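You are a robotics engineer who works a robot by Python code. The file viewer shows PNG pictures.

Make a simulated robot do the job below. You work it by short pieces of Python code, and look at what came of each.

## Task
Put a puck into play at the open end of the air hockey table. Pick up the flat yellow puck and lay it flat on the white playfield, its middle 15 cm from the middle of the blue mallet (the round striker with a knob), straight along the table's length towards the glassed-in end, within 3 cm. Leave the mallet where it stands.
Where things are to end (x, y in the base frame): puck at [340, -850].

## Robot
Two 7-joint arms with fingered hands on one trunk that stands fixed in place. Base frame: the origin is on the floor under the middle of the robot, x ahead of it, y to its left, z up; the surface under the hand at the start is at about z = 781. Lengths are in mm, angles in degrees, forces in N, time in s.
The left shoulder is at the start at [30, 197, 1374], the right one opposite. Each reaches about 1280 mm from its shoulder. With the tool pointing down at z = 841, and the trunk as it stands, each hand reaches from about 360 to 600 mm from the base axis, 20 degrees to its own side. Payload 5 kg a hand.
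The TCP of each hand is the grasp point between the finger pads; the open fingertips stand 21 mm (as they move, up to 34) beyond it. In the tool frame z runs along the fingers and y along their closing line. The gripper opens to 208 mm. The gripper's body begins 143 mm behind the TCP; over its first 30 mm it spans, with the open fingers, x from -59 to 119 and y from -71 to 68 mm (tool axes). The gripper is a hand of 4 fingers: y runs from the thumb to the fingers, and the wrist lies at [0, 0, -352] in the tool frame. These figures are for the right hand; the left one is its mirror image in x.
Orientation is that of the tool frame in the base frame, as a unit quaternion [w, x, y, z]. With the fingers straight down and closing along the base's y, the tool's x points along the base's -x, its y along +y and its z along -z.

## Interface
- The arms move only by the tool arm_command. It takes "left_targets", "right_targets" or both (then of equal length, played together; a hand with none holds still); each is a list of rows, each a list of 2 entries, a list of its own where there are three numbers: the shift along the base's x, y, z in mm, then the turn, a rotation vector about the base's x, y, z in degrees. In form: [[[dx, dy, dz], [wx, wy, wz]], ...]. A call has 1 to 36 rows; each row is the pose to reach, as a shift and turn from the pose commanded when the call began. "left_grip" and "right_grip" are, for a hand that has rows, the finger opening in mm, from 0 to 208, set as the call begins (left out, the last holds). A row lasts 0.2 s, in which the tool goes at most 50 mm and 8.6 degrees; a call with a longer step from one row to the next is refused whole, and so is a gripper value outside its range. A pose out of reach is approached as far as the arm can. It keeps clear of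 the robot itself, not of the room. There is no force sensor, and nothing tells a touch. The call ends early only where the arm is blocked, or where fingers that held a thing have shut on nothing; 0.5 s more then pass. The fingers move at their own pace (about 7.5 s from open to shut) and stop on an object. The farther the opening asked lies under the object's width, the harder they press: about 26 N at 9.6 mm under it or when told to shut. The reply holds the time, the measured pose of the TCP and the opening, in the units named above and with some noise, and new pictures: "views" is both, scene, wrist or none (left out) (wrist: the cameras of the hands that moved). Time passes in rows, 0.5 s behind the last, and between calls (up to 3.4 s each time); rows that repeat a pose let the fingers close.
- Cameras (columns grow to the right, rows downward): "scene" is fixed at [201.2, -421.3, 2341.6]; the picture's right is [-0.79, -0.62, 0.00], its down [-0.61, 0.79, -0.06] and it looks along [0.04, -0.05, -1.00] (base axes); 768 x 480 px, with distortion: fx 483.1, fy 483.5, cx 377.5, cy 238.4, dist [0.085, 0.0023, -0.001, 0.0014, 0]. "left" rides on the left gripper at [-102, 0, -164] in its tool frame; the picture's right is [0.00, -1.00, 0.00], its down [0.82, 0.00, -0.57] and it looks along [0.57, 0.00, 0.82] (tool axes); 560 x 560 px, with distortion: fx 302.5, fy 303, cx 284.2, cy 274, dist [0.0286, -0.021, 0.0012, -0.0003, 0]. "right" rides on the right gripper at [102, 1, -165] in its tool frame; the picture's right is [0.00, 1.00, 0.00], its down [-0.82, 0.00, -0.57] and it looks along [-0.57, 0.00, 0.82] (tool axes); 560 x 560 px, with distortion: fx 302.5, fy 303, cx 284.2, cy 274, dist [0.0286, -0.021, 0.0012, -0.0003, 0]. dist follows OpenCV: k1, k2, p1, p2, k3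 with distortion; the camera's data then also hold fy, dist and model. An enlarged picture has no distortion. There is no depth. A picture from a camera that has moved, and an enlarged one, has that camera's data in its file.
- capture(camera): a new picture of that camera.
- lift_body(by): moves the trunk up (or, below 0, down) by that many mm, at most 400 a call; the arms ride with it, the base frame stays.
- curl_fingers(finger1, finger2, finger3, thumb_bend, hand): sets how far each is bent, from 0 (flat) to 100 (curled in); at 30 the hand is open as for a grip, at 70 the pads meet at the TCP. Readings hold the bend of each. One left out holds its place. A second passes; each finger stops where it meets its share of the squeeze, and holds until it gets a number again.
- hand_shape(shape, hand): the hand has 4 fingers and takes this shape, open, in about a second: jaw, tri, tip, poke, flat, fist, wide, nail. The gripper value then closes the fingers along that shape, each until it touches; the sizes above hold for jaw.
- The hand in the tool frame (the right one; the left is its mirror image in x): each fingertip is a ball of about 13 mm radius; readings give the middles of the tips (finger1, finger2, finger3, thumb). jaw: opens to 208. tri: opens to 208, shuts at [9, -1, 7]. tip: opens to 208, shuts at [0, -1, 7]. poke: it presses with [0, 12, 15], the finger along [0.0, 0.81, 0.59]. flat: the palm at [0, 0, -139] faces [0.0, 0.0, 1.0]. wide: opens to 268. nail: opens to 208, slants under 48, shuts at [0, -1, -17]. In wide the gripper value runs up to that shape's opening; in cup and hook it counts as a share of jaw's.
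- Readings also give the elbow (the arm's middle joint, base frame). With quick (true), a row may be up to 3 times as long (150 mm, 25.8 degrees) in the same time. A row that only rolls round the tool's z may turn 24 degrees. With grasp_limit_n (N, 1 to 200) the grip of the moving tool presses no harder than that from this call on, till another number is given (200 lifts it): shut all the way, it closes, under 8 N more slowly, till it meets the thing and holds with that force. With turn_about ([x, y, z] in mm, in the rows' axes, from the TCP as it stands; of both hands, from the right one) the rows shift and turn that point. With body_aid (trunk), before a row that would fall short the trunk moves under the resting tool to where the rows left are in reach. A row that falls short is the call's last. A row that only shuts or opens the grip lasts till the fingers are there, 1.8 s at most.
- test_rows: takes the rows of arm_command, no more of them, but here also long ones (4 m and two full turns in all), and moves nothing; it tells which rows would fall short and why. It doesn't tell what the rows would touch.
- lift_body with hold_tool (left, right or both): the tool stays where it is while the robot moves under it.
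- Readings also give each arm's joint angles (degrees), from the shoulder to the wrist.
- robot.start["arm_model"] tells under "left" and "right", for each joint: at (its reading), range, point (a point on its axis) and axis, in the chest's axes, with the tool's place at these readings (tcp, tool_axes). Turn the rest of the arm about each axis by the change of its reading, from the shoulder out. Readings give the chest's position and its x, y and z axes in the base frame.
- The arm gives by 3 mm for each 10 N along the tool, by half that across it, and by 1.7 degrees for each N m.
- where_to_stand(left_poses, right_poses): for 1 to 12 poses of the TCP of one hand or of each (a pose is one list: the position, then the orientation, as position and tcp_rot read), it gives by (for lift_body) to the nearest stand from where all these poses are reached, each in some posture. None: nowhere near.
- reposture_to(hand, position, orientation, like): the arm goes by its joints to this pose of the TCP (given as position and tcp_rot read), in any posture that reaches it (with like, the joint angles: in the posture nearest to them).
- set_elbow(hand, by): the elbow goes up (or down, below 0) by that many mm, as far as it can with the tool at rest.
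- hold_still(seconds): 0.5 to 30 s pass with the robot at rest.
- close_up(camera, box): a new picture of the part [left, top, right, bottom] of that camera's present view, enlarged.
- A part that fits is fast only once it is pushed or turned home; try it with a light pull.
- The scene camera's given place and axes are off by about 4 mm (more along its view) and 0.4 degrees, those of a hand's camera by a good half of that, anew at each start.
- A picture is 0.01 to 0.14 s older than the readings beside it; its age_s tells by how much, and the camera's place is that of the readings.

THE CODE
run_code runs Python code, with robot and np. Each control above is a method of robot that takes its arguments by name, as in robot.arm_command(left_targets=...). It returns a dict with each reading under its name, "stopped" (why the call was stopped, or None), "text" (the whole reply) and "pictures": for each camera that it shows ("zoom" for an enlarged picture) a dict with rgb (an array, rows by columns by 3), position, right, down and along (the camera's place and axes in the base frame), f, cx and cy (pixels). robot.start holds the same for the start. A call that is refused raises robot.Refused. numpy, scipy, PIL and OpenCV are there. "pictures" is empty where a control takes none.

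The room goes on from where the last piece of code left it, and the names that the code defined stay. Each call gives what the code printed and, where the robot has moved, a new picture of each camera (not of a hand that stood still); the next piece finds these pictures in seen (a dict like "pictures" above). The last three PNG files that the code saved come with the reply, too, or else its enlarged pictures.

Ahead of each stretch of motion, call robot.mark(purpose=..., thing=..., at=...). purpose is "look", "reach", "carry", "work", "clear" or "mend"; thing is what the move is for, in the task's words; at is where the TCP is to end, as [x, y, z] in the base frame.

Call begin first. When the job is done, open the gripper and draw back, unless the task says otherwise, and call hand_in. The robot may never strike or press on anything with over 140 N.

Request:
begin()

```text
The code runs in /workdir/runs/start0.
time_s: 0.0
left_position: [641.1, -123.2, 1007.0]
left_tcp_rot: [0.001, 0.0, 1.0, 0.0]
left_grip_width: 207.9
left_shape: jaw
left_bend: [30.0, 30.0, 30.0, 30.0]
left_fingertips: [[-36.5, 117.0, 8.4], [-0.5, 117.2, 7.4], [36.9, 117.6, 7.7], [-0.4, -119.5, 5.9]]
left_joint angles: [-34.5, 55.4, -12.0, 95.3, -12.5, 39.7, 127.2]
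left_elbow: [378.6, 63.0, 1674.3]
right_position: [522.7, -636.1, 999.9]
right_tcp_rot: [0.0, 0.0, 1.0, 0.002]
right_grip_width: 208.1
right_shape: jaw
right_bend: [30.0, 30.0, 30.0, 30.0]
right_fingertips: [[36.9, 116.8, 8.4], [-0.1, 116.1, 9.7], [-37.7, 116.0, 9.2], [-0.6, -118.5, 6.1]]
right_joint angles: [32.5, 30.8, -10.4, 100.7, -16.4, 36.6, -118.7]
right_elbow: [261.2, -477.2, 1686.6]
trunk travel left (down, up): [-226.0, 264.0]
chest position: [4.6, -3.2, 1372.6]
chest axes: [[1.0, 0.0, -0.0037], [0.0, 1.0, 0.0026], [0.0037, -0.0026, 1.0]]
at 0 s; pictures: scene, right, left
```

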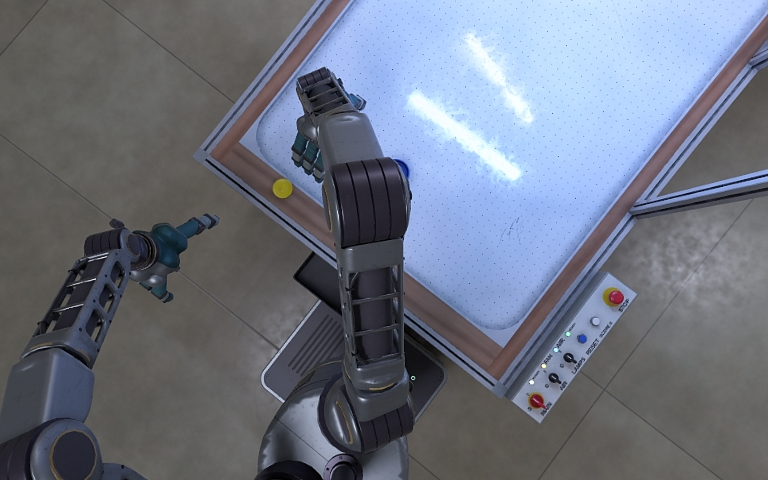

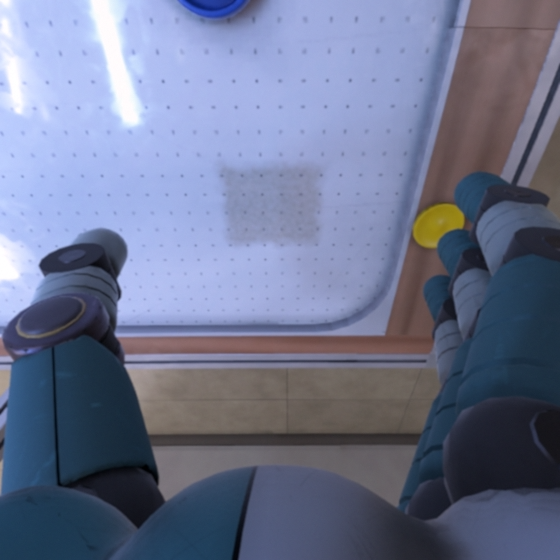

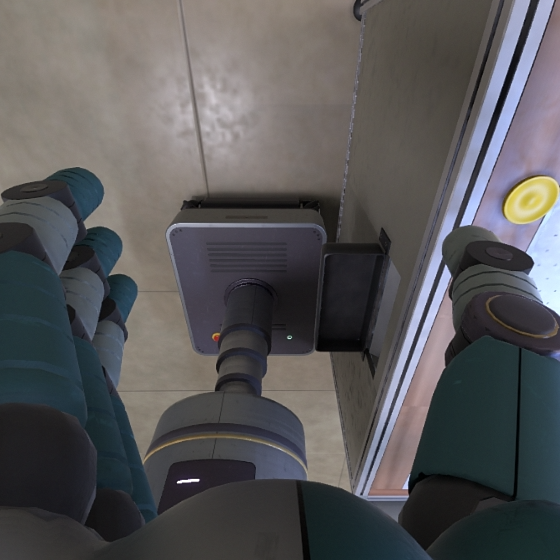

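```python
import numpy as np, cv2
from PIL import Image
S=robot.start
print({k:(type(v)) for k,v in S.items()})
for c,p in S['pictures'].items():
    print(c,{k:v for k,v in p.items() if k!='rgb'})
print(S['arm_model'])
z1=robot.close_up(camera='scene',box=[242,158,322,218])
z2=robot.close_up(camera='right',box=[390,175,490,275])
z3=robot.close_up(camera='left',box=[460,150,560,250])
for z in (z1,z2,z3):
    print({k:(v if k!='rgb' else v.shape) for k,v in z['pictures']['zoom'].items()})
```

```text
{'stopped': <class 'NoneType'>, 'text': <class 'str'>, 'time_s': <class 'float'>, 'left_position': <class 'list'>, 'left_tcp_rot': <class 'list'>, 'left_grip_width': <class 'float'>, 'left_shape': <class 'str'>, 'left_bend': <class 'list'>, 'left_fingertips': <class 'list'>, 'left_joint angles': <class 'list'>, 'left_elbow': <class 'list'>, 'right_position': <class 'list'>, 'right_tcp_rot': <class 'list'>, 'right_grip_width': <class 'float'>, 'right_shape': <class 'str'>, 'right_bend': <class 'list'>, 'right_fingertips': <class 'list'>, 'right_joint angles': <class 'list'>, 'right_elbow': <class 'list'>, 'trunk travel left (down, up)': <class 'list'>, 'chest position': <class 'list'>, 'chest axes': <class 'list'>, 'pictures': <class 'dict'>, 'arm_model': <class 'dict'>}
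scene {'position': array([ 201.2, -421.3, 2341.6]), 'right': array([-0.7884, -0.6151,  0.    ]), 'down': array([-0.6138,  0.7868, -0.0644]), 'along': array([ 0.0396, -0.0507, -0.9979]), 'f': 483.1, 'cx': 377.5, 'cy': 238.4, 'fy': 483.5, 'dist': array([ 0.085 ,  0.0023, -0.001 ,  0.0014,  0.    ]), 'model': 'radial', 'age_s': 0.105}
right {'position': array([ 421.4, -635.7, 1163.7]), 'right': array([0.0049, 1.    , 0.0013]), 'down': array([ 0.8206, -0.0048,  0.5714]), 'along': array([ 0.5714, -0.0017, -0.8206]), 'f': 302.5, 'cx': 284.2, 'cy': 274.0, 'fy': 303.0, 'dist': array([ 0.0286, -0.021 ,  0.0012, -0.0003,  0.    ]), 'model': 'radial', 'age_s': 0.024}
left {'position': array([ 743.4, -123.6, 1169.1]), 'right': array([ 5.6e-03, -1.0e+00,  5.0e-04]), 'down': array([-0.8192, -0.0043,  0.5734]), 'along': array([-0.5734, -0.0036, -0.8192]), 'f': 302.5, 'cx': 284.2, 'cy': 274.0, 'fy': 303.0, 'dist': array([ 0.0286, -0.021 ,  0.0012, -0.0003,  0.    ]), 'model': 'radial', 'age_s': 0.043}
{'left': {'at': [-34.5, 55.39, -11.99, 95.26, -12.53, 39.66, 127.15], 'range': [[-129.0, 129.0], [-84.0, 118.0], [-147.0, 147.0], [2.0, 147.0], [-164.0, 164.0], [-115.0, 115.0], [-172.0, 172.0]], 'point': [[25.5, 139.0, -165.8], [24.9, 200.5, 1.3], [121.8, 165.9, 101.3], [373.0, 67.3, 304.2], [476.9, 0.4, 223.3], [631.2, -116.4, -6.3], [631.7, -116.7, -76.3]], 'axis': [[-0.0035, 0.3454, 0.9385], [0.5675, 0.7734, -0.2825], [-0.6757, 0.2413, -0.6966], [0.4573, 0.8783, -0.1394], [-0.5139, 0.3889, 0.7647], [0.6039, 0.797, 0.0005], [-0.0068, 0.0045, 1.0]], 'slides': [False, False, False, False, False, False, False], 'tcp': [633.6, -118.0, -358.5], 'tool_axes': [[-1.0, 0.0, -0.0068], [0.0, 1.0, -0.0045], [0.0068, -0.0045, -1.0]]}, 'right': {'at': [32.46, 30.81, -10.4, 100.67, -16.4, 36.59, -118.67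], 'range': [[-129.0, 129.0], [-84.0, 118.0], [-147.0, 147.0], [2.0, 147.0], [-164.0, 164.0], [-115.0, 115.0], [-172.0, 172.0]], 'point': [[25.5, -132.7, -165.0], [24.9, -193.2, 2.3], [86.5, -272.3, 105.0], [257.0, -473.9, 315.5], [354.7, -541.3, 227.6], [513.3, -628.2, -12.2], [513.8, -628.4, -82.1]], 'axis': [[0.0035, 0.3404, -0.9403], [0.5357, 0.7934, 0.2892], [0.4295, -0.5509, 0.7156], [0.6581, 0.7335, 0.1697], [0.5282, -0.2892, -0.7983], [0.4798, 0.8774, -0.0004], [0.0066, -0.004, -1.0]], 'slides': [False, False, False, False, False, False, False], 'tcp': [515.7, -629.6, -364.3], 'tool_axes': [[-1.0, 0.0, -0.0066], [0.0001, 1.0, -0.004], [0.0066, -0.004, -1.0]]}}
{'position': array([ 201.2, -421.3, 2341.6]), 'right': array([-0.7884, -0.6151,  0.    ]), 'down': array([-0.6138,  0.7868, -0.0644]), 'along': array([ 0.0396, -0.0507, -0.9979]), 'f': 3876.8, 'cx': 1146.5, 'cy': 642.2, 'age_s': 0.105, 'rgb': (480, 768, 3)}
{'position': array([ 421.4, -635.7, 1163.7]), 'right': array([0.0049, 1.    , 0.0013]), 'down': array([ 0.8206, -0.0048,  0.5714]), 'along': array([ 0.5714, -0.0017, -0.8206]), 'f': 1704.1, 'cx': -592.1, 'cy': 554.7, 'age_s': 0.024, 'rgb': (560, 560, 3)}
{'position': array([ 743.4, -123.6, 1169.1]), 'right': array([ 5.6e-03, -1.0e+00,  5.0e-04]), 'down': array([-0.8192, -0.0043,  0.5734]), 'along': array([-0.5734, -0.0036, -0.8192]), 'f': 1699.8, 'cx': -980.8, 'cy': 693.9, 'age_s': 0.043, 'rgb': (560, 560, 3)}
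at 0 s; pictures: 002_zoom.png, 003_zoom.png, 004_zoom.png
```

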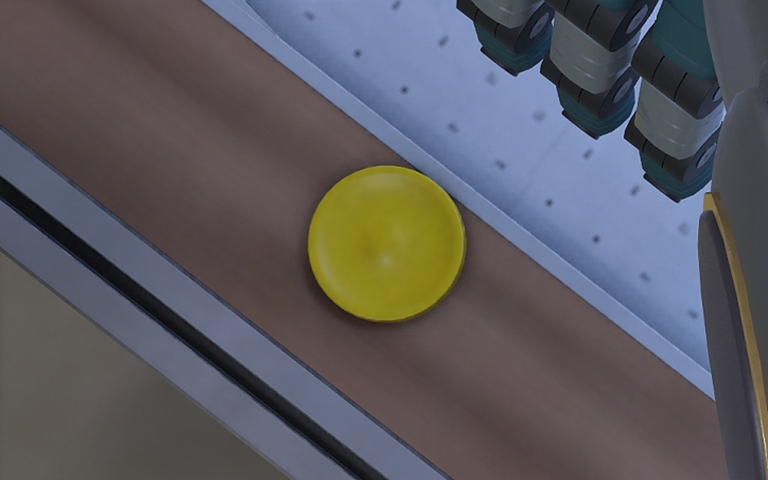

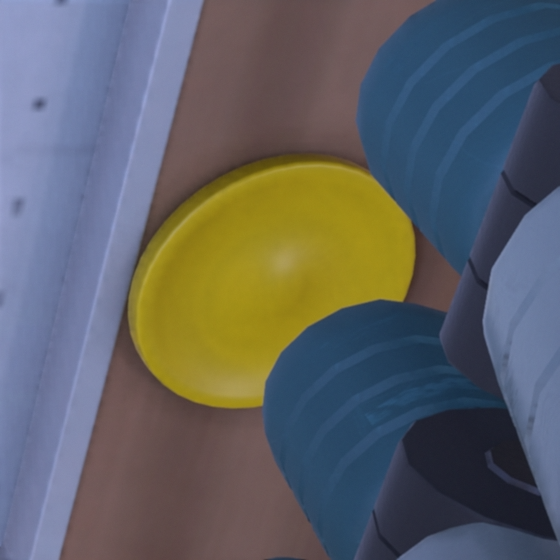

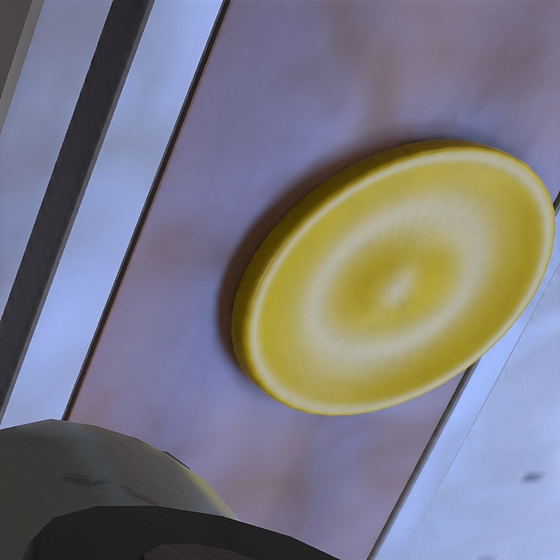

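```python
def ray(p,u,v):
    if 'dist' in p:
        K=np.array([[p['f'],0,p['cx']],[0,p.get('fy',p['f']),p['cy']],[0,0,1]])
        x,y=cv2.undistortPoints(np.array([[[u,v]]],float),K,np.array(p['dist']))[0,0]
    else:
        x=(u-p['cx'])/p['f']; y=(v-p['cy'])/p['f']
    d=x*np.array(p['right'])+y*np.array(p['down'])+np.array(p['along'])
    return np.array(p['position'],float),d/np.linalg.norm(d)
def onz(p,u,v,z):
    o,d=ray(p,u,v); return o+d*(z-o[2])/d[2]
def tri(rs):
    A=np.zeros((3,3));b=np.zeros(3)
    for o,d in rs:
        M=np.eye(3)-np.outer(d,d);A+=M;b+=M@o
    x=np.linalg.solve(A,b)
    return x,[np.linalg.norm(np.cross(x-o,d)) for o,d in rs]
def proj(p,X):
    X=np.atleast_2d(np.array(X,float))-np.array(p['position'])
    c=np.stack([X@np.array(p['right']),X@np.array(p['down']),X@np.array(p['along'])],1)
    K=np.array([[p['f'],0,p['cx']],[0,p.get('fy',p['f']),p['cy']],[0,0,1]])
    return cv2.projectPoints(c,np.zeros(3),np.zeros(3),K,np.array(p.get('dist',np.zeros(5))))[0][:,0]
Z1,Z2,Z3=[z['pictures']['zoom'] for z in (z1,z2,z3)]
rs=[ray(Z1,386.5,243),ray(Z2,277,286),ray(Z3,400,281)]
print(tri(rs)); print(tri(rs[1:])); print(tri(rs[:2])); print(tri([rs[0],rs[2]]))
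for z in (790,800,810,815):
    print(z,onz(Z1,386.5,243,z),onz(Z2,277,286,z),onz(Z3,400,281,z), np.linalg.norm(onz(Z1,308,243,z)-onz(Z1,465,243,z)))
z4=robot.close_up(camera='scene',box=[360,140,440,200])
z5=robot.close_up(camera='right',box=[160,0,270,110])
z6=robot.close_up(camera='scene',box=[180,60,440,260])
```

```text
(array([ 600.06899399, -436.12687612,  802.15051411]), [np.float64(2.5864642983413355), np.float64(3.3582116279734016), np.float64(1.5616145793561313)])
(array([ 599.98741823, -434.40685161,  802.08493006]), [np.float64(2.1682632104678947), np.float64(2.1682632104677477)])
(array([ 596.99867719, -437.70608751,  808.84293718]), [np.float64(2.228516299649999), np.float64(2.2285162996498333)])
(array([ 601.1142551 , -438.30577264,  799.57366014]), [np.float64(0.5277633525199413), np.float64(0.5277633525199623)])
790 [ 604.03749466 -438.72930851  790.        ] [ 603.93444631 -426.65680567  790.        ] [ 597.05163845 -446.04045192  790.        ] 63.386657017181165
800 [ 601.4412231  -438.61697731  800.        ] [ 599.04992808 -432.25068296  800.        ] [ 600.91205421 -437.53503246  800.        ] 62.978132545557216
810 [ 598.84495155 -438.50464611  810.        ] [ 594.16540984 -437.84456025  810.        ] [ 604.77246997 -429.02961299  810.        ] 62.569608073933274
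815 [ 597.54681577 -438.44848052  815.        ] [ 591.72315073 -440.64149889  815.        ] [ 606.70267785 -424.77690326  815.        ] 62.36534583812115
at 0 s; pictures: 005_zoom.png, 006_zoom.png, 007_zoom.png
```

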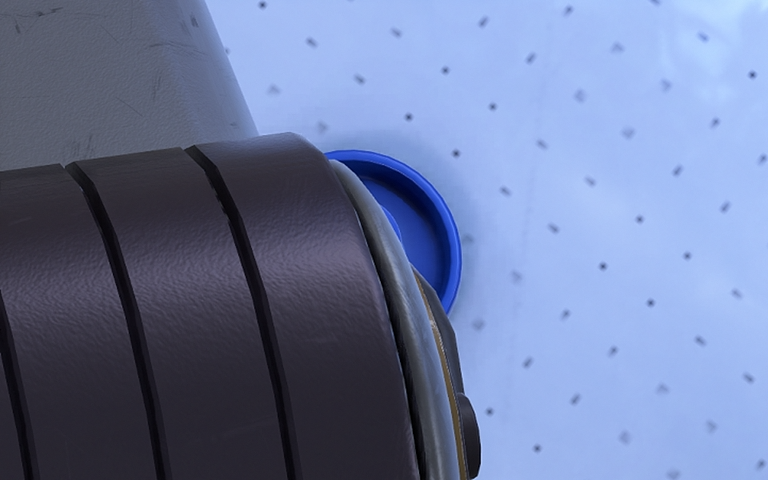

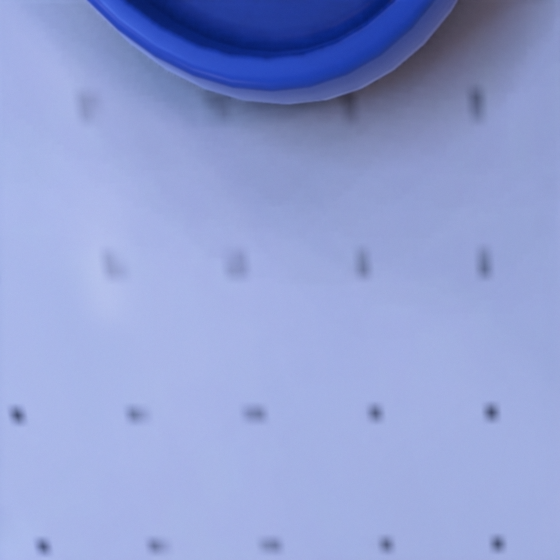

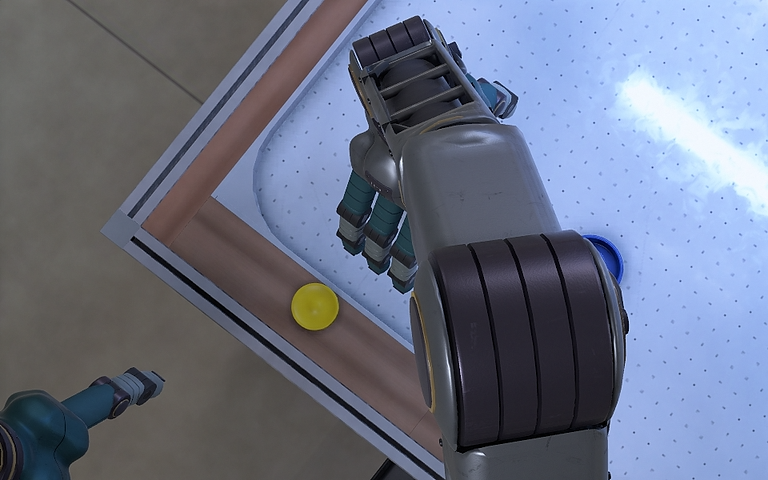

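```python
Z4=z4['pictures']['zoom'];Z5=z5['pictures']['zoom']
def circ(P):
    P=np.array(P)[:,:2];A=np.c_[2*P,np.ones(len(P))];s=np.linalg.lstsq(A,(P**2).sum(1),rcond=None)[0]
    return s[:2],np.sqrt(s[2]+s[:2]@s[:2])
pts=[(328,153),(355,150),(390,157),(425,179),(450,212),(461,255),(458,290),(450,313)]
print('mallet',circ([onz(Z4,u,v,800) for u,v in pts]))
Ps=S['pictures']
def ortho(p,z,x0,x1,y0,y1,s=2):
    xs=np.arange(x0,x1,1/s);ys=np.arange(y1,y0,-1/s)
    X,Y=np.meshgrid(xs,ys)
    uv=proj(p,np.c_[X.ravel(),Y.ravel(),np.full(X.size,z)]).reshape(*X.shape,2).astype(np.float32)
    return cv2.remap(p['rgb'],uv[...,0],uv[...,1],cv2.INTER_CUBIC)
ims=[ortho(p,802,540,660,-500,-370,4) for p in (Z1,Z2,Z3)]
Image.fromarray(np.hstack(ims)).save('o1.png')
Image.fromarray(ortho(Ps['scene'],790,-400,900,-1500,-300,0.8)).save('o2.png')
for uv in [(195,155),(500,398),(315,0),(768,22),(627,215)]:
    print(uv,onz(Ps['scene'],*uv,796))
```

```text
mallet (array([ 346.31224329, -702.41459144]), np.float64(45.027241315883494))
(195, 155) [ 887.05707382 -350.95176919  796.        ]
(500, 398) [-340.54619773 -342.65329463  796.        ]
(315, 0) [ 897.70623361 -984.11260259  796.        ]
(768, 22) [ -275.75631753 -1766.45028964   796.        ]
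(627, 215) [ -310.06831037 -1039.43938309   796.        ]
at 0 s; pictures: o1.png, o2.png
```

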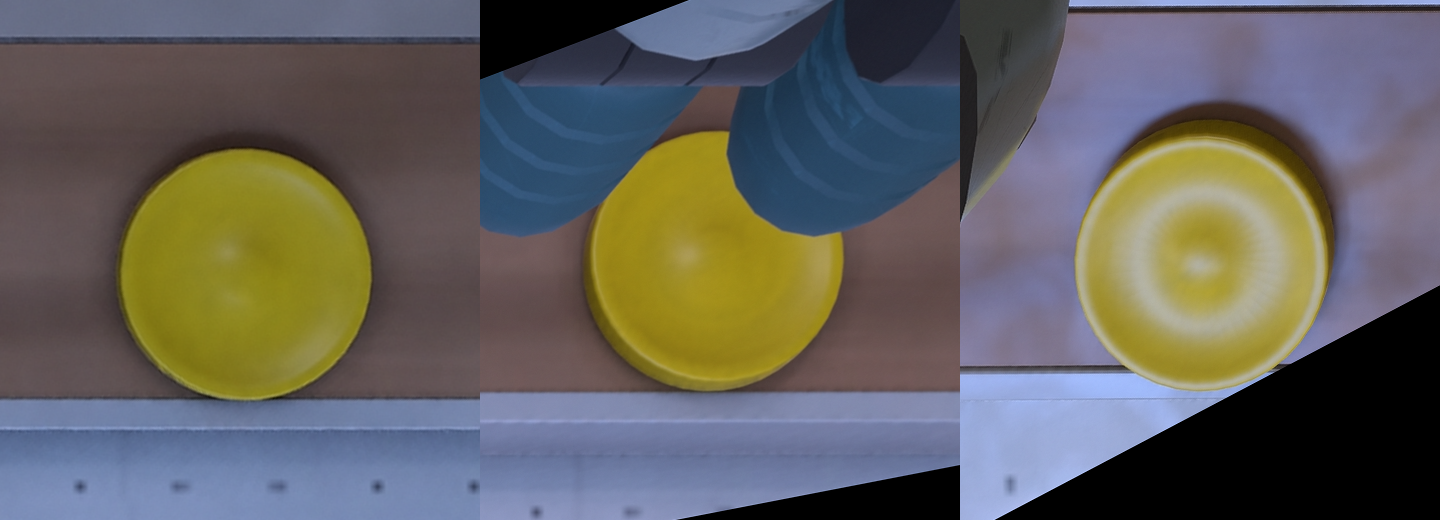

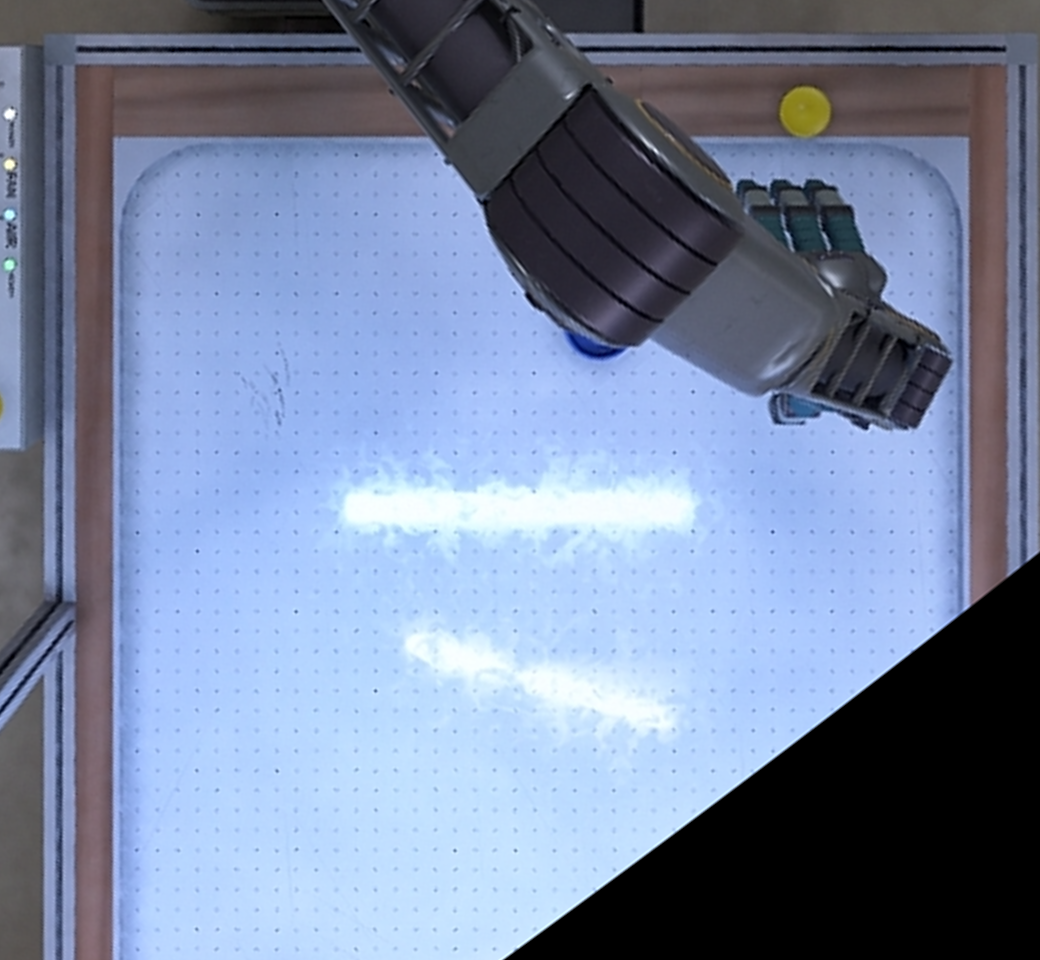

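```python
a=robot.close_up(camera='scene',box=[165,195,245,245])
b=robot.close_up(camera='scene',box=[280,125,352,185])
c=robot.close_up(camera='scene',box=[480,0,768,430])
```

```text
at 0 s; pictures: 008_zoom.png, 009_zoom.png, 010_zoom.png
```

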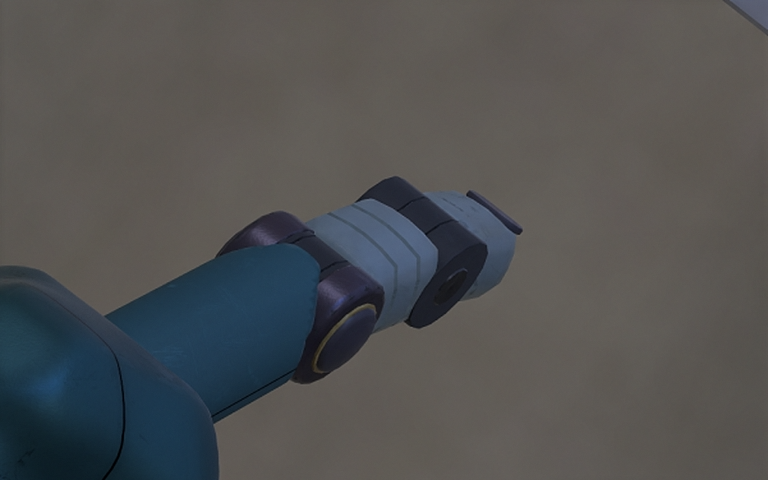

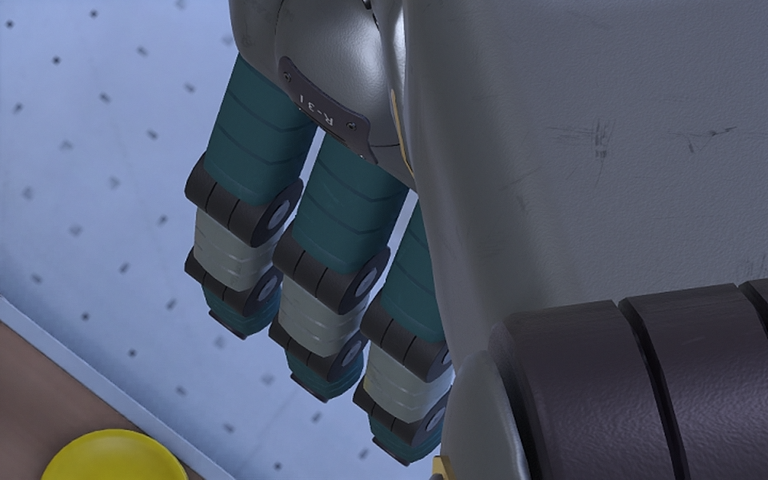

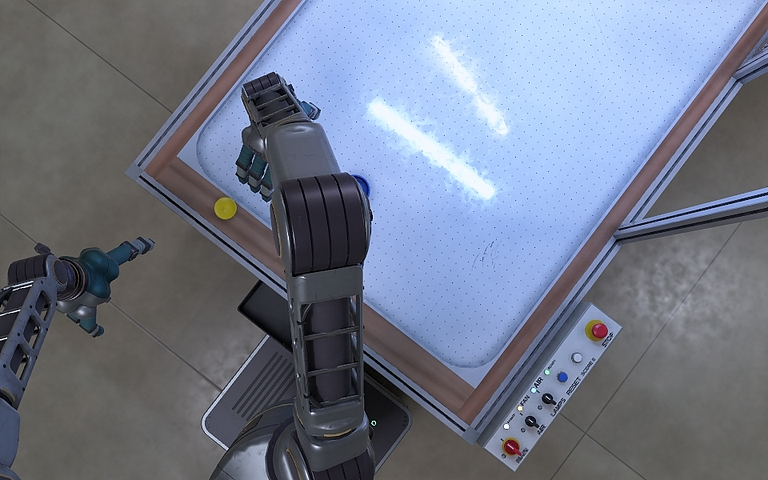

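```python
a=robot.close_up(camera='scene',box=[490,290,660,420])
from scipy.spatial.transform import Rotation as R
r=robot.test_rows(right_targets=[[[77,200,-120],[0,0,-90]],[[77,200,-175],[0,0,-90]],[[77,200,-80],[0,0,-90]],[[-183,-214,-80],[0,0,-90]],[[-183,-214,-190],[0,0,-90]]])
print(r['text'])
```

```text
every row is in reach
right fingertips at the last pose, as now bent (base frame): [[455.0, -811.0, 802.0], [455.0, -848.0, 802.0], [455.0, -885.0, 802.0], [220.0, -848.0, 805.0]]
at 0 s; pictures: scene, 011_zoom.png
```

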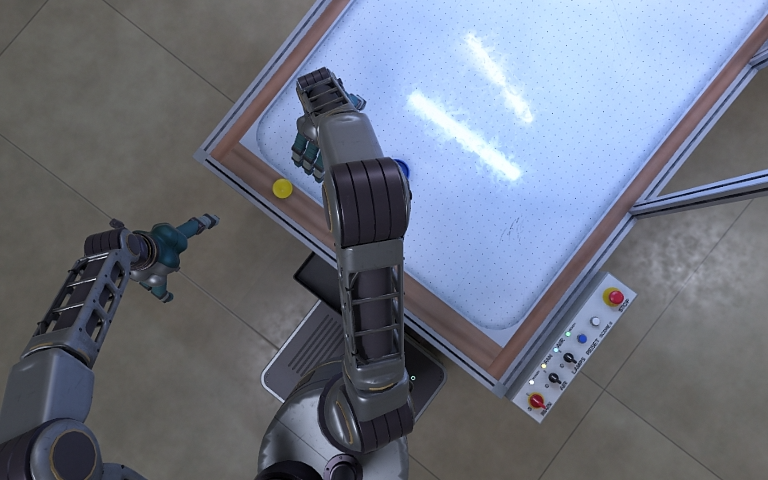

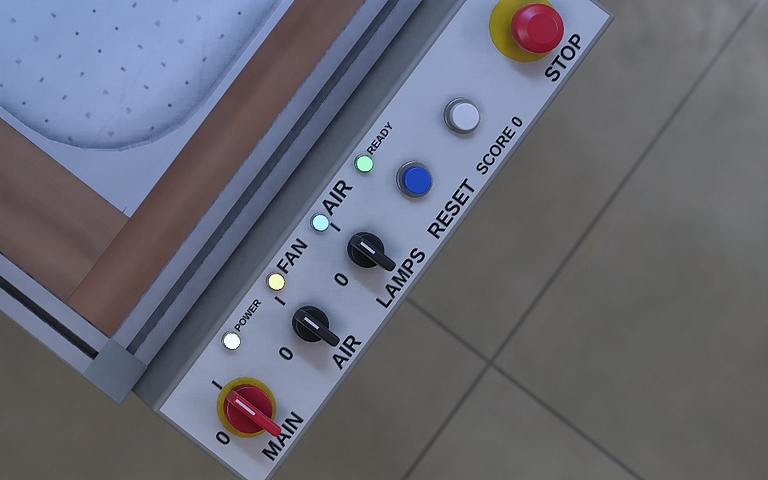

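```python
def Rq(q): return R.from_quat([q[1],q[2],q[3],q[0]])
def show(r):
    p=np.array(r['right_position']);Rm=Rq(r['right_tcp_rot'])
    print('t',r['time_s'],'stopped',r['stopped'],'pos',p,'rot',r['right_tcp_rot'],'w',r['right_grip_width'],'bend',r['right_bend'])
    print('tips tool',r['right_fingertips']); print('tips base',np.round(p+Rm.apply(r['right_fingertips']),1).tolist())
    print('joints',r['right_joint angles'],'elbow',r['right_elbow'])
def sm(t): return t*t*(3-2*t)
p0=np.array(S['right_position'])
goal=np.array([600,-447,875.])
robot.mark(purpose='reach',thing='yellow puck',at=[600,-447,828])
r=robot.hand_shape(shape='tri',hand='right'); show(r)
N=20;d=goal-p0
rows=[]
for i in range(1,N+1):
    t=i/N; s=sm(min(1,t/0.9))
    rows.append([[d[0]*s,d[1]*s,d[2]*sm(t)],[0,0,-90*s]])
r=robot.arm_command(right_targets=rows,right_grip=78,views='both'); show(r)
cmd=goal.copy()
L=robot.capture(camera='left')
Image.fromarray(L['pictures']['left']['rgb']).save('left.png')
```

```text
t 0.9 stopped None pos [ 522.2 -635.6  999.7] rot [0.0, 0.0, 1.0, 0.002] w 208.1 bend [30.0, 30.0, 1.0, 29.0]
tips tool [[36.9, 116.8, 8.4], [-0.1, 116.1, 9.7], [-37.2, 162.2, -18.7], [-0.3, -120.6, 5.4]]
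tips base [[485.3, -518.8, 991.8], [522.3, -519.5, 990.5], [559.4, -473.5, 1019.0], [522.5, -756.2, 993.8]]
joints [32.5, 30.8, -10.4, 100.7, -16.4, 36.7, -118.7] elbow [263.0, -479.0, 1685.3]
t 6.0 stopped None pos [ 599.8 -445.2  877.7] rot [-0.001, 0.708, 0.706, 0.002] w 77.6 bend [55.0, 55.0, 0.0, 55.0]
tips tool [[37.0, 51.0, 7.8], [0.6, 50.4, 8.3], [-36.9, 163.6, -18.2], [-0.3, -54.5, 6.0]]
tips base [[650.9, -408.3, 870.1], [650.2, -444.7, 869.5], [763.3, -482.6, 896.0], [545.3, -445.3, 871.6]]
joints [3.0, 49.4, -31.3, 104.8, 13.3, 22.3, -34.8] elbow [415.7, -334.0, 1623.8]
at 6 s; pictures: scene, right, left.png
```

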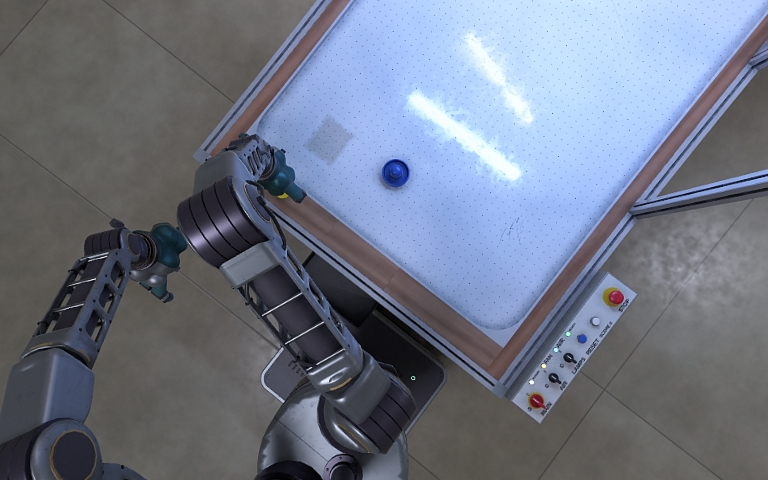

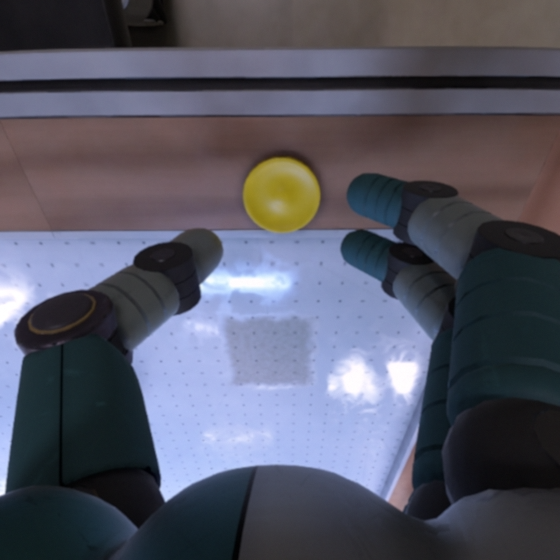

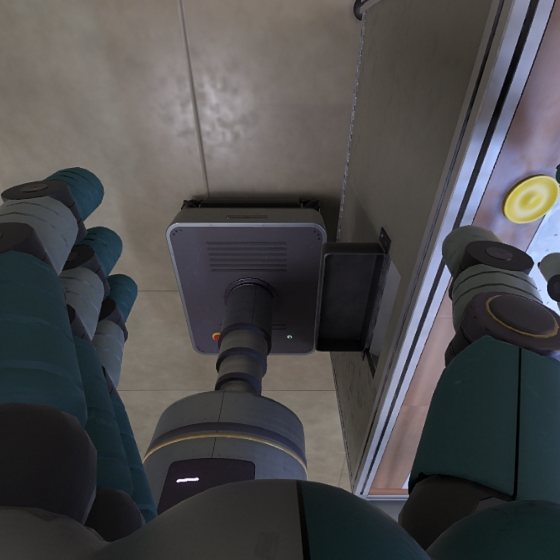

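```python
zm=robot.close_up(camera='scene',box=[356,148,436,198]); ZM=zm['pictures']['zoom']
zp=robot.close_up(camera='right',box=[222,135,342,255]); ZP=zp['pictures']['zoom']
zf=robot.close_up(camera='right',box=[160,110,420,370]); ZF=zf['pictures']['zoom']
print(zp['text'])
print({k:v for k,v in ZP.items() if k!='rgb'})
def ymask(p):
    h=cv2.cvtColor(p['rgb'],cv2.COLOR_RGB2HSV)
    return ((h[...,0]>18)&(h[...,0]<38)&(h[...,1]>90)&(h[...,2]>50)).astype(np.uint8)
def bmask(p):
    h=cv2.cvtColor(p['rgb'],cv2.COLOR_RGB2HSV)
    return ((h[...,0]>100)&(h[...,0]<130)&(h[...,1]>140)).astype(np.uint8)
def contour(m):
    cs,_=cv2.findContours(m,cv2.RETR_EXTERNAL,cv2.CHAIN_APPROX_NONE); return max(cs,key=cv2.contourArea)[:,0].astype(float)
for z in (796,799,802,805):
    print(z,circ([onz(ZP,u,v,z) for u,v in contour(ymask(ZP))]))
print('mallet',circ([onz(ZM,u,v,793) for u,v in contour(bmask(ZM))]))
ims=[ortho(p,802,540,660,-500,-370,4) for p in (ZP,Z2,Z3)]
Image.fromarray(np.hstack(ims)).save('o1.png')
Image.fromarray(ZF['rgb']).save('zf.png');Image.fromarray(ZM['rgb']).save('zm.png')
```

```text
4.67 times; it has an f, cx and cy of its own
{'position': array([ 600.6, -344.6, 1042.2]), 'right': array([ 1.    , -0.0054,  0.004 ]), 'down': array([-0.0067, -0.8222,  0.5691]), 'along': array([ 2.000e-04, -5.691e-01, -8.222e-01]), 'f': 1413.0, 'cx': 290.0, 'cy': 647.2, 'age_s': 0.036}
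796 (array([ 598.8110393 , -436.67949725]), np.float64(32.70174985769183))
799 (array([ 598.83283817, -435.55748875]), np.float64(32.30327199590783))
802 (array([ 598.85463704, -434.43548026]), np.float64(31.904794134105195))
805 (array([ 598.87643592, -433.31347176]), np.float64(31.506316272314624))
mallet (array([ 346.82520916, -703.88933409]), np.float64(45.11467708496131))
at 6 s; pictures: o1.png, zf.png, zm.png
```

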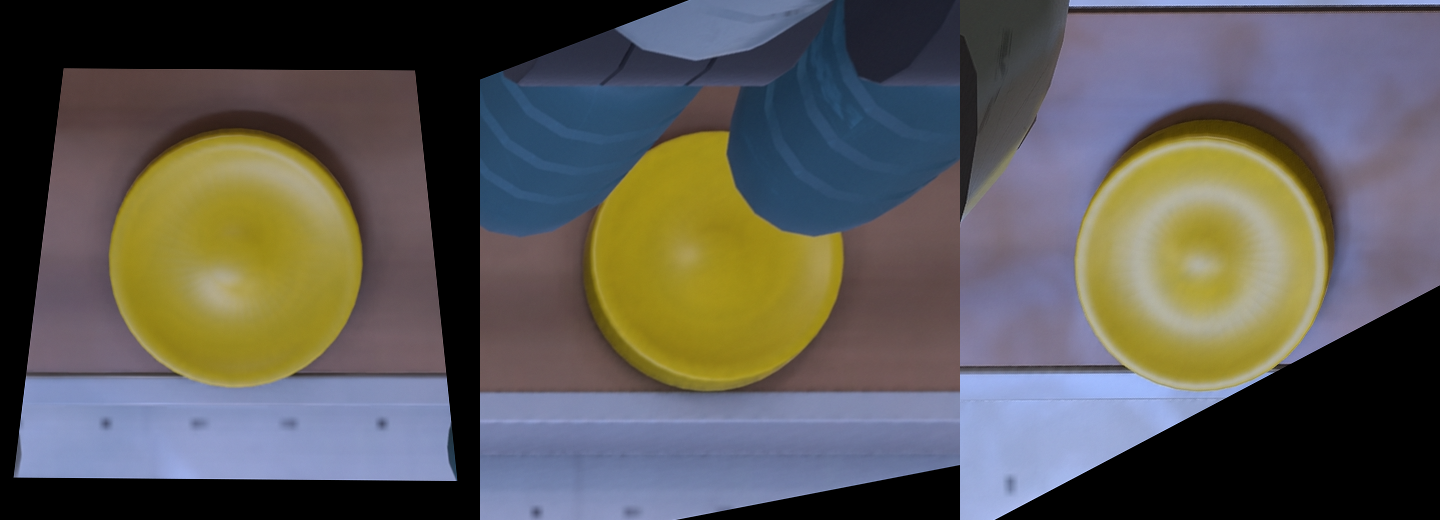

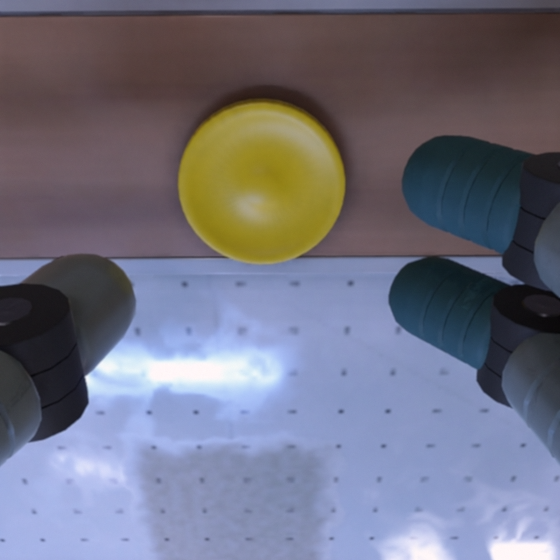

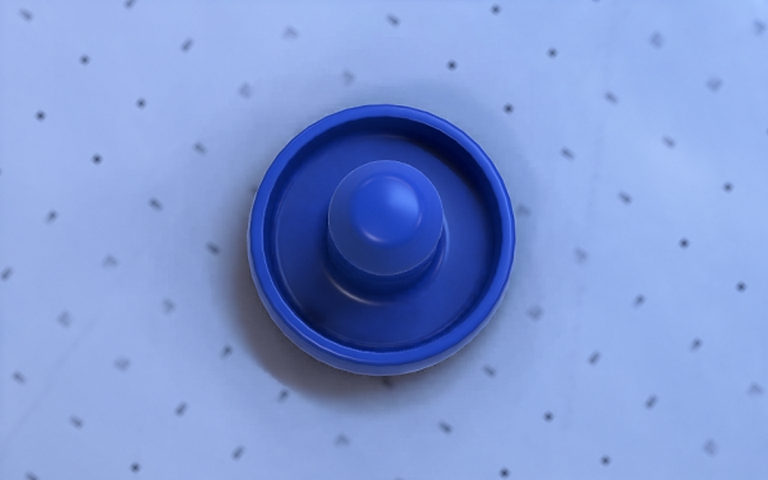

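```python
def go(goal,N,rot=(0,0,0),ease=sm,**kw):
    global cmd
    d=np.array(goal,float)-cmd
    rows=[[(d*ease(i/N)).tolist(),(np.array(rot,float)*ease(i/N)).tolist()] for i in range(1,N+1)]
    r=robot.arm_command(right_targets=rows,**kw); cmd=np.array(goal,float); show(r); return r
robot.mark(purpose='reach',thing='yellow puck',at=[601,-451,818])
r=go([600.7,-451,818],7,rot=(0,-1.2,0),right_grip=69,views='wrist')
zf=robot.close_up(camera='right',box=[180,150,390,360]); ZF=zf['pictures']['zoom']
print({k:v for k,v in ZF.items() if k!='rgb'})
zl=robot.close_up(camera='left',box=[440,130,560,270]); ZL=zl['pictures']['zoom']
print({k:v for k,v in zl.items() if k!='pictures'})
```

```text
t 7.9 stopped None pos [ 600.2 -447.2  824.2] rot [0.003, 0.708, 0.706, 0.004] w 69.8 bend [57.0, 57.0, 0.0, 56.0]
tips tool [[37.2, 47.9, 7.8], [-0.2, 46.6, 7.9], [-36.9, 163.8, -19.9], [-0.7, -48.6, 5.0]]
tips base [[648.3, -410.1, 816.9], [646.9, -447.5, 816.8], [763.7, -484.6, 845.7], [551.7, -447.8, 818.7]]
joints [7.3, 54.2, -28.2, 102.3, 13.9, 18.6, -35.7] elbow [435.0, -349.7, 1580.7]
{'position': array([ 599.1, -348.6,  987.9]), 'right': array([ 0.9999, -0.0083,  0.0076]), 'down': array([-0.0111, -0.8218,  0.5698]), 'along': array([ 0.0015, -0.5698, -0.8218]), 'f': 808.9, 'cx': 277.7, 'cy': 330.6, 'age_s': 0.044}
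{'stopped': None, 'text': '4.02 times; it has an f, cx and cy of its own', '4.02 times; it has an f, cx and cy of its own': ''}
at 8 s; pictures: scene, right, 022_zoom.png, 023_zoom.png
```

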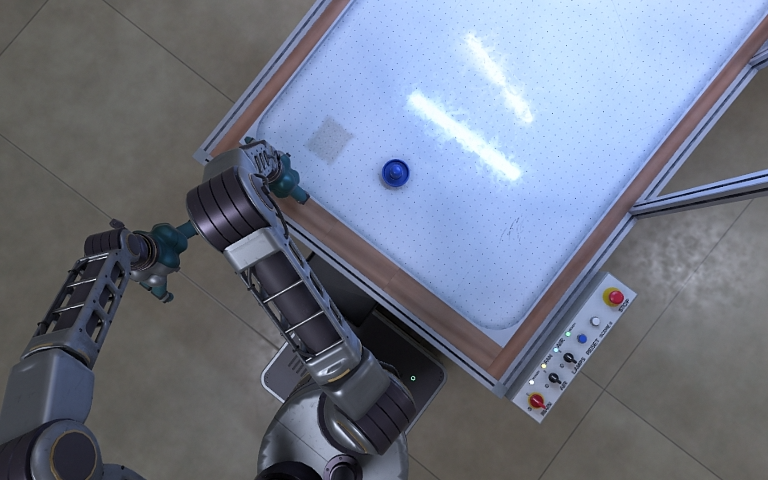

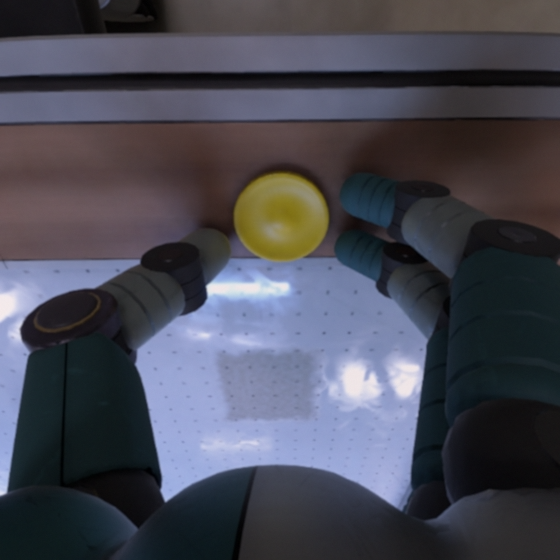

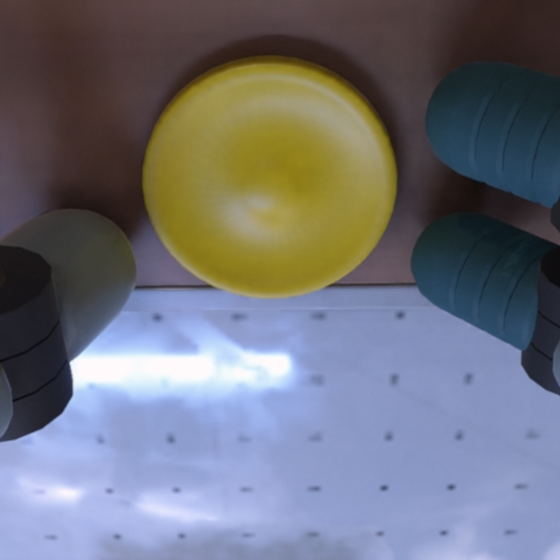

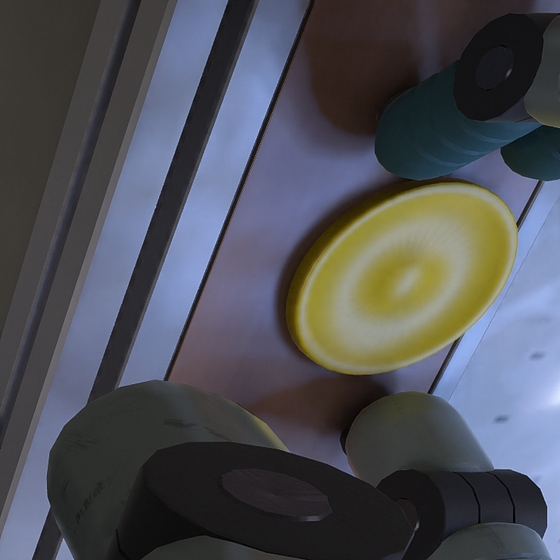

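```python
for z in (799,802,805,808,811):
    print(z,circ([onz(ZP,u,v,z) for u,v in contour(ymask(ZP))]),circ([onz(ZF,u,v,z) for u,v in contour(ymask(ZF))]),circ([onz(Z1,u,v,z) for u,v in contour(ymask(Z1))]))
tips=np.array(r['right_position'])+Rq(r['right_tcp_rot']).apply(r['right_fingertips'])
print(proj(ZF,tips),proj(ZL,tips))
print({k:v for k,v in seen['right'].items() if k!='rgb'})
a=robot.close_up(camera='left',box=[510,130,560,185]); A=a['pictures']['zoom']
b=robot.close_up(camera='left',box=[505,215,560,270]); B=b['pictures']['zoom']
c=robot.close_up(camera='scene',box=[260,165,324,215]); C=c['pictures']['zoom']
print(proj(A,tips),proj(B,tips),proj(C,tips))
for p in (A,B): print(p['f'],[ (t-p['position'])@p['along'] for t in tips])
```

```text
799 (array([ 598.83283817, -435.55748875]), np.float64(32.30327199590783)) (array([ 597.91553483, -435.30211599]), np.float64(32.232548184133414)) (array([ 601.73360894, -438.41345647]), np.float64(31.80744620884865))
802 (array([ 598.85463704, -434.43548026]), np.float64(31.904794134105195)) (array([ 597.93434582, -433.92516338]), np.float64(31.720649589362804)) (array([ 600.95466376, -438.38017476]), np.float64(31.745588087099375))
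805 (array([ 598.87643592, -433.31347176]), np.float64(31.506316272314624)) (array([ 597.95315681, -432.54821077]), np.float64(31.208750994598965)) (array([ 600.17571859, -438.34689304]), np.float64(31.683729965336887))
808 (array([ 598.89823479, -432.19146327]), np.float64(31.10783841051974)) (array([ 597.97196779, -431.17125816]), np.float64(30.696852399819484)) (array([ 599.39677341, -438.31361133]), np.float64(31.621871843566637))
811 (array([ 598.92003366, -431.06945477]), np.float64(30.709360548729848)) (array([ 597.99077878, -429.79430555]), np.float64(30.184953805054413)) (array([ 598.61782824, -438.28032962]), np.float64(31.560013721819928))
[[500.54436202 112.27562903]
 [471.8029399  261.84326614]
 [961.91076412 450.66404127]
 [ 79.43684812 271.05894456]] [[ 429.79577408  139.73081648]
 [ 558.58256979  145.39559534]
 [1146.11437739 -385.71763841]
 [ 405.4433992   444.58614666]]
{'position': array([ 599.1, -348.6,  987.9]), 'right': array([ 0.9999, -0.0083,  0.0076]), 'down': array([-0.0111, -0.8218,  0.5698]), 'along': array([ 0.0015, -0.5698, -0.8218]), 'f': 302.5, 'cx': 284.2, 'cy': 274.0, 'fy': 303.0, 'dist': array([ 0.0286, -0.021 ,  0.0012, -0.0003,  0.    ]), 'model': 'radial', 'age_s': 0.044}
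[[ 307.26391304  353.54379315]
 [ 632.79624633  367.86256448]
 [2117.89104327 -974.62390149]
 [ 245.70880272 1124.12175812]] [[  337.25196002  -509.75882215]
 [  665.26361131  -495.33099625]
 [ 2161.66918102 -1848.04210202]
 [  275.22803393   266.68801549]] [[ 118.09491119  197.76620742]
 [ 192.23545182  112.30189994]
 [ -34.74857482 -210.84467936]
 [ 416.21787606  286.1320559 ]]
3072.4 [np.float64(343.596035047638), np.float64(344.643331203531), np.float64(254.00639402844772), np.float64(397.72021086700846)]
3095.8 [np.float64(343.596035047638), np.float64(344.643331203531), np.float64(254.00639402844772), np.float64(397.72021086700846)]
at 8 s; pictures: 025_zoom.png, 026_zoom.png, 027_zoom.png
```

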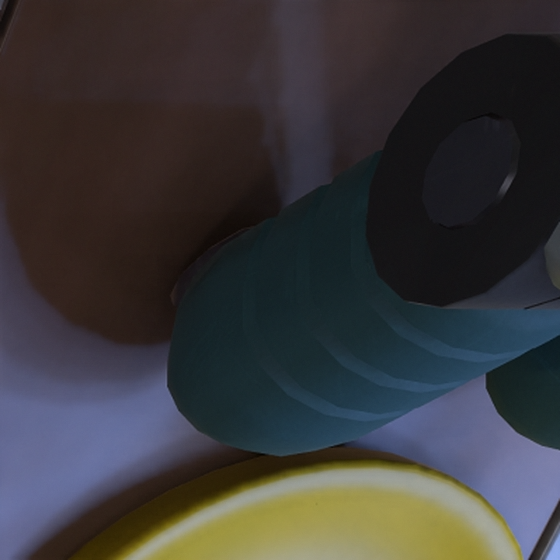

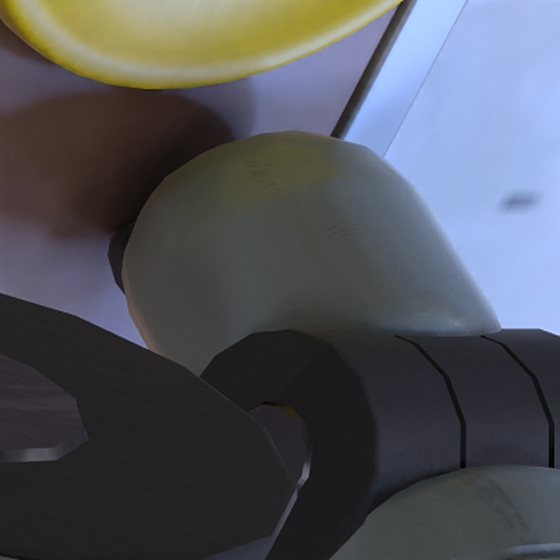

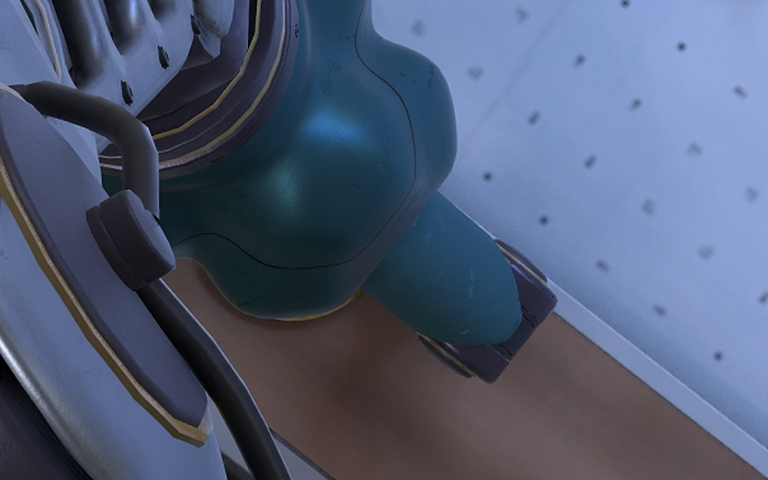

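```python
print(r['text'])
t=robot.test_rows(right_targets=[[[0,0,0],[0,0,0]]]); print(t['text'])
cp=robot.capture(camera='right'); print(cp['text'],{k:v for k,v in cp['pictures']['right'].items() if k!='rgb'})
zf2=robot.close_up(camera='right',box=[180,110,410,340]); ZF2=zf2['pictures']['zoom']
print(circ([onz(ZF2,u,v,802) for u,v in contour(ymask(ZF2))]))
def br(im,g=1.8): return np.clip(im.astype(float)*g,0,255).astype(np.uint8)
ims=[br(ortho(p,797,510,700,-480,-370,5)) for p in (ZF2,ZL)]
for im in ims:
    for tp in tips: cv2.circle(im,(int((tp[0]-510)*5),int((-370-tp[1])*5)),3,(255,0,0),-1)
Image.fromarray(np.vstack(ims)).save('o1.png')
```

```text
time_s: 7.9
left_position: [641.9, -122.8, 1006.2]
left_tcp_rot: [0.0, 0.0, 1.0, 0.001]
left_grip_width: 207.9
left_shape: jaw
left_bend: [30.0, 30.0, 30.0, 30.0]
left_fingertips: [[-36.5, 117.0, 8.4], [-0.5, 117.2, 7.4], [36.9, 117.6, 7.7], [-0.4, -119.5, 5.9]]
left_joint angles: [-34.7, 55.5, -12.0, 95.1, -12.5, 39.8, 127.2]
left_elbow: [380.1, 60.2, 1676.2]
right_position: [600.2, -447.2, 824.2]
right_tcp_rot: [0.003, 0.708, 0.706, 0.004]
right_grip_width: 69.8
right_shape: tri
right_bend: [57.0, 57.0, 0.0, 56.0]
right_fingertips: [[37.2, 47.9, 7.8], [-0.2, 46.6, 7.9], [-36.9, 163.8, -19.9], [-0.7, -48.6, 5.0]]
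right_joint angles: [7.3, 54.2, -28.2, 102.3, 13.9, 18.6, -35.7]
right_elbow: [435.0, -349.7, 1580.7]
right joints allow a turn about the tool's z of: [210.0, -200.0]
trunk travel left (down, up): [-226.0, 264.0]
chest position: [5.2, -2.1, 1372.0]
chest axes: [[1.0, 0.0, -0.0037], [0.0, 1.0, 0.0015], [0.0037, -0.0015, 1.0]]
every row is in reach
right fingertips at the last pose, as now bent (base frame): [[647.0, -412.0, 812.0], [647.0, -449.0, 812.0], [764.0, -486.0, 843.0], [551.0, -449.0, 813.0]]
taken {'position': array([ 599.1, -348.6,  987.9]), 'right': array([ 0.9999, -0.0083,  0.0076]), 'down': array([-0.0111, -0.8218,  0.5698]), 'along': array([ 0.0015, -0.5698, -0.8218]), 'f': 302.5, 'cx': 284.2, 'cy': 274.0, 'fy': 303.0, 'dist': array([ 0.0286, -0.021 ,  0.0012, -0.0003,  0.    ]), 'model': 'radial', 'age_s': 0.044}
(array([ 597.93010574, -433.94988186]), np.float64(31.72176856382407))
at 8 s; pictures: scene, o1.png
```

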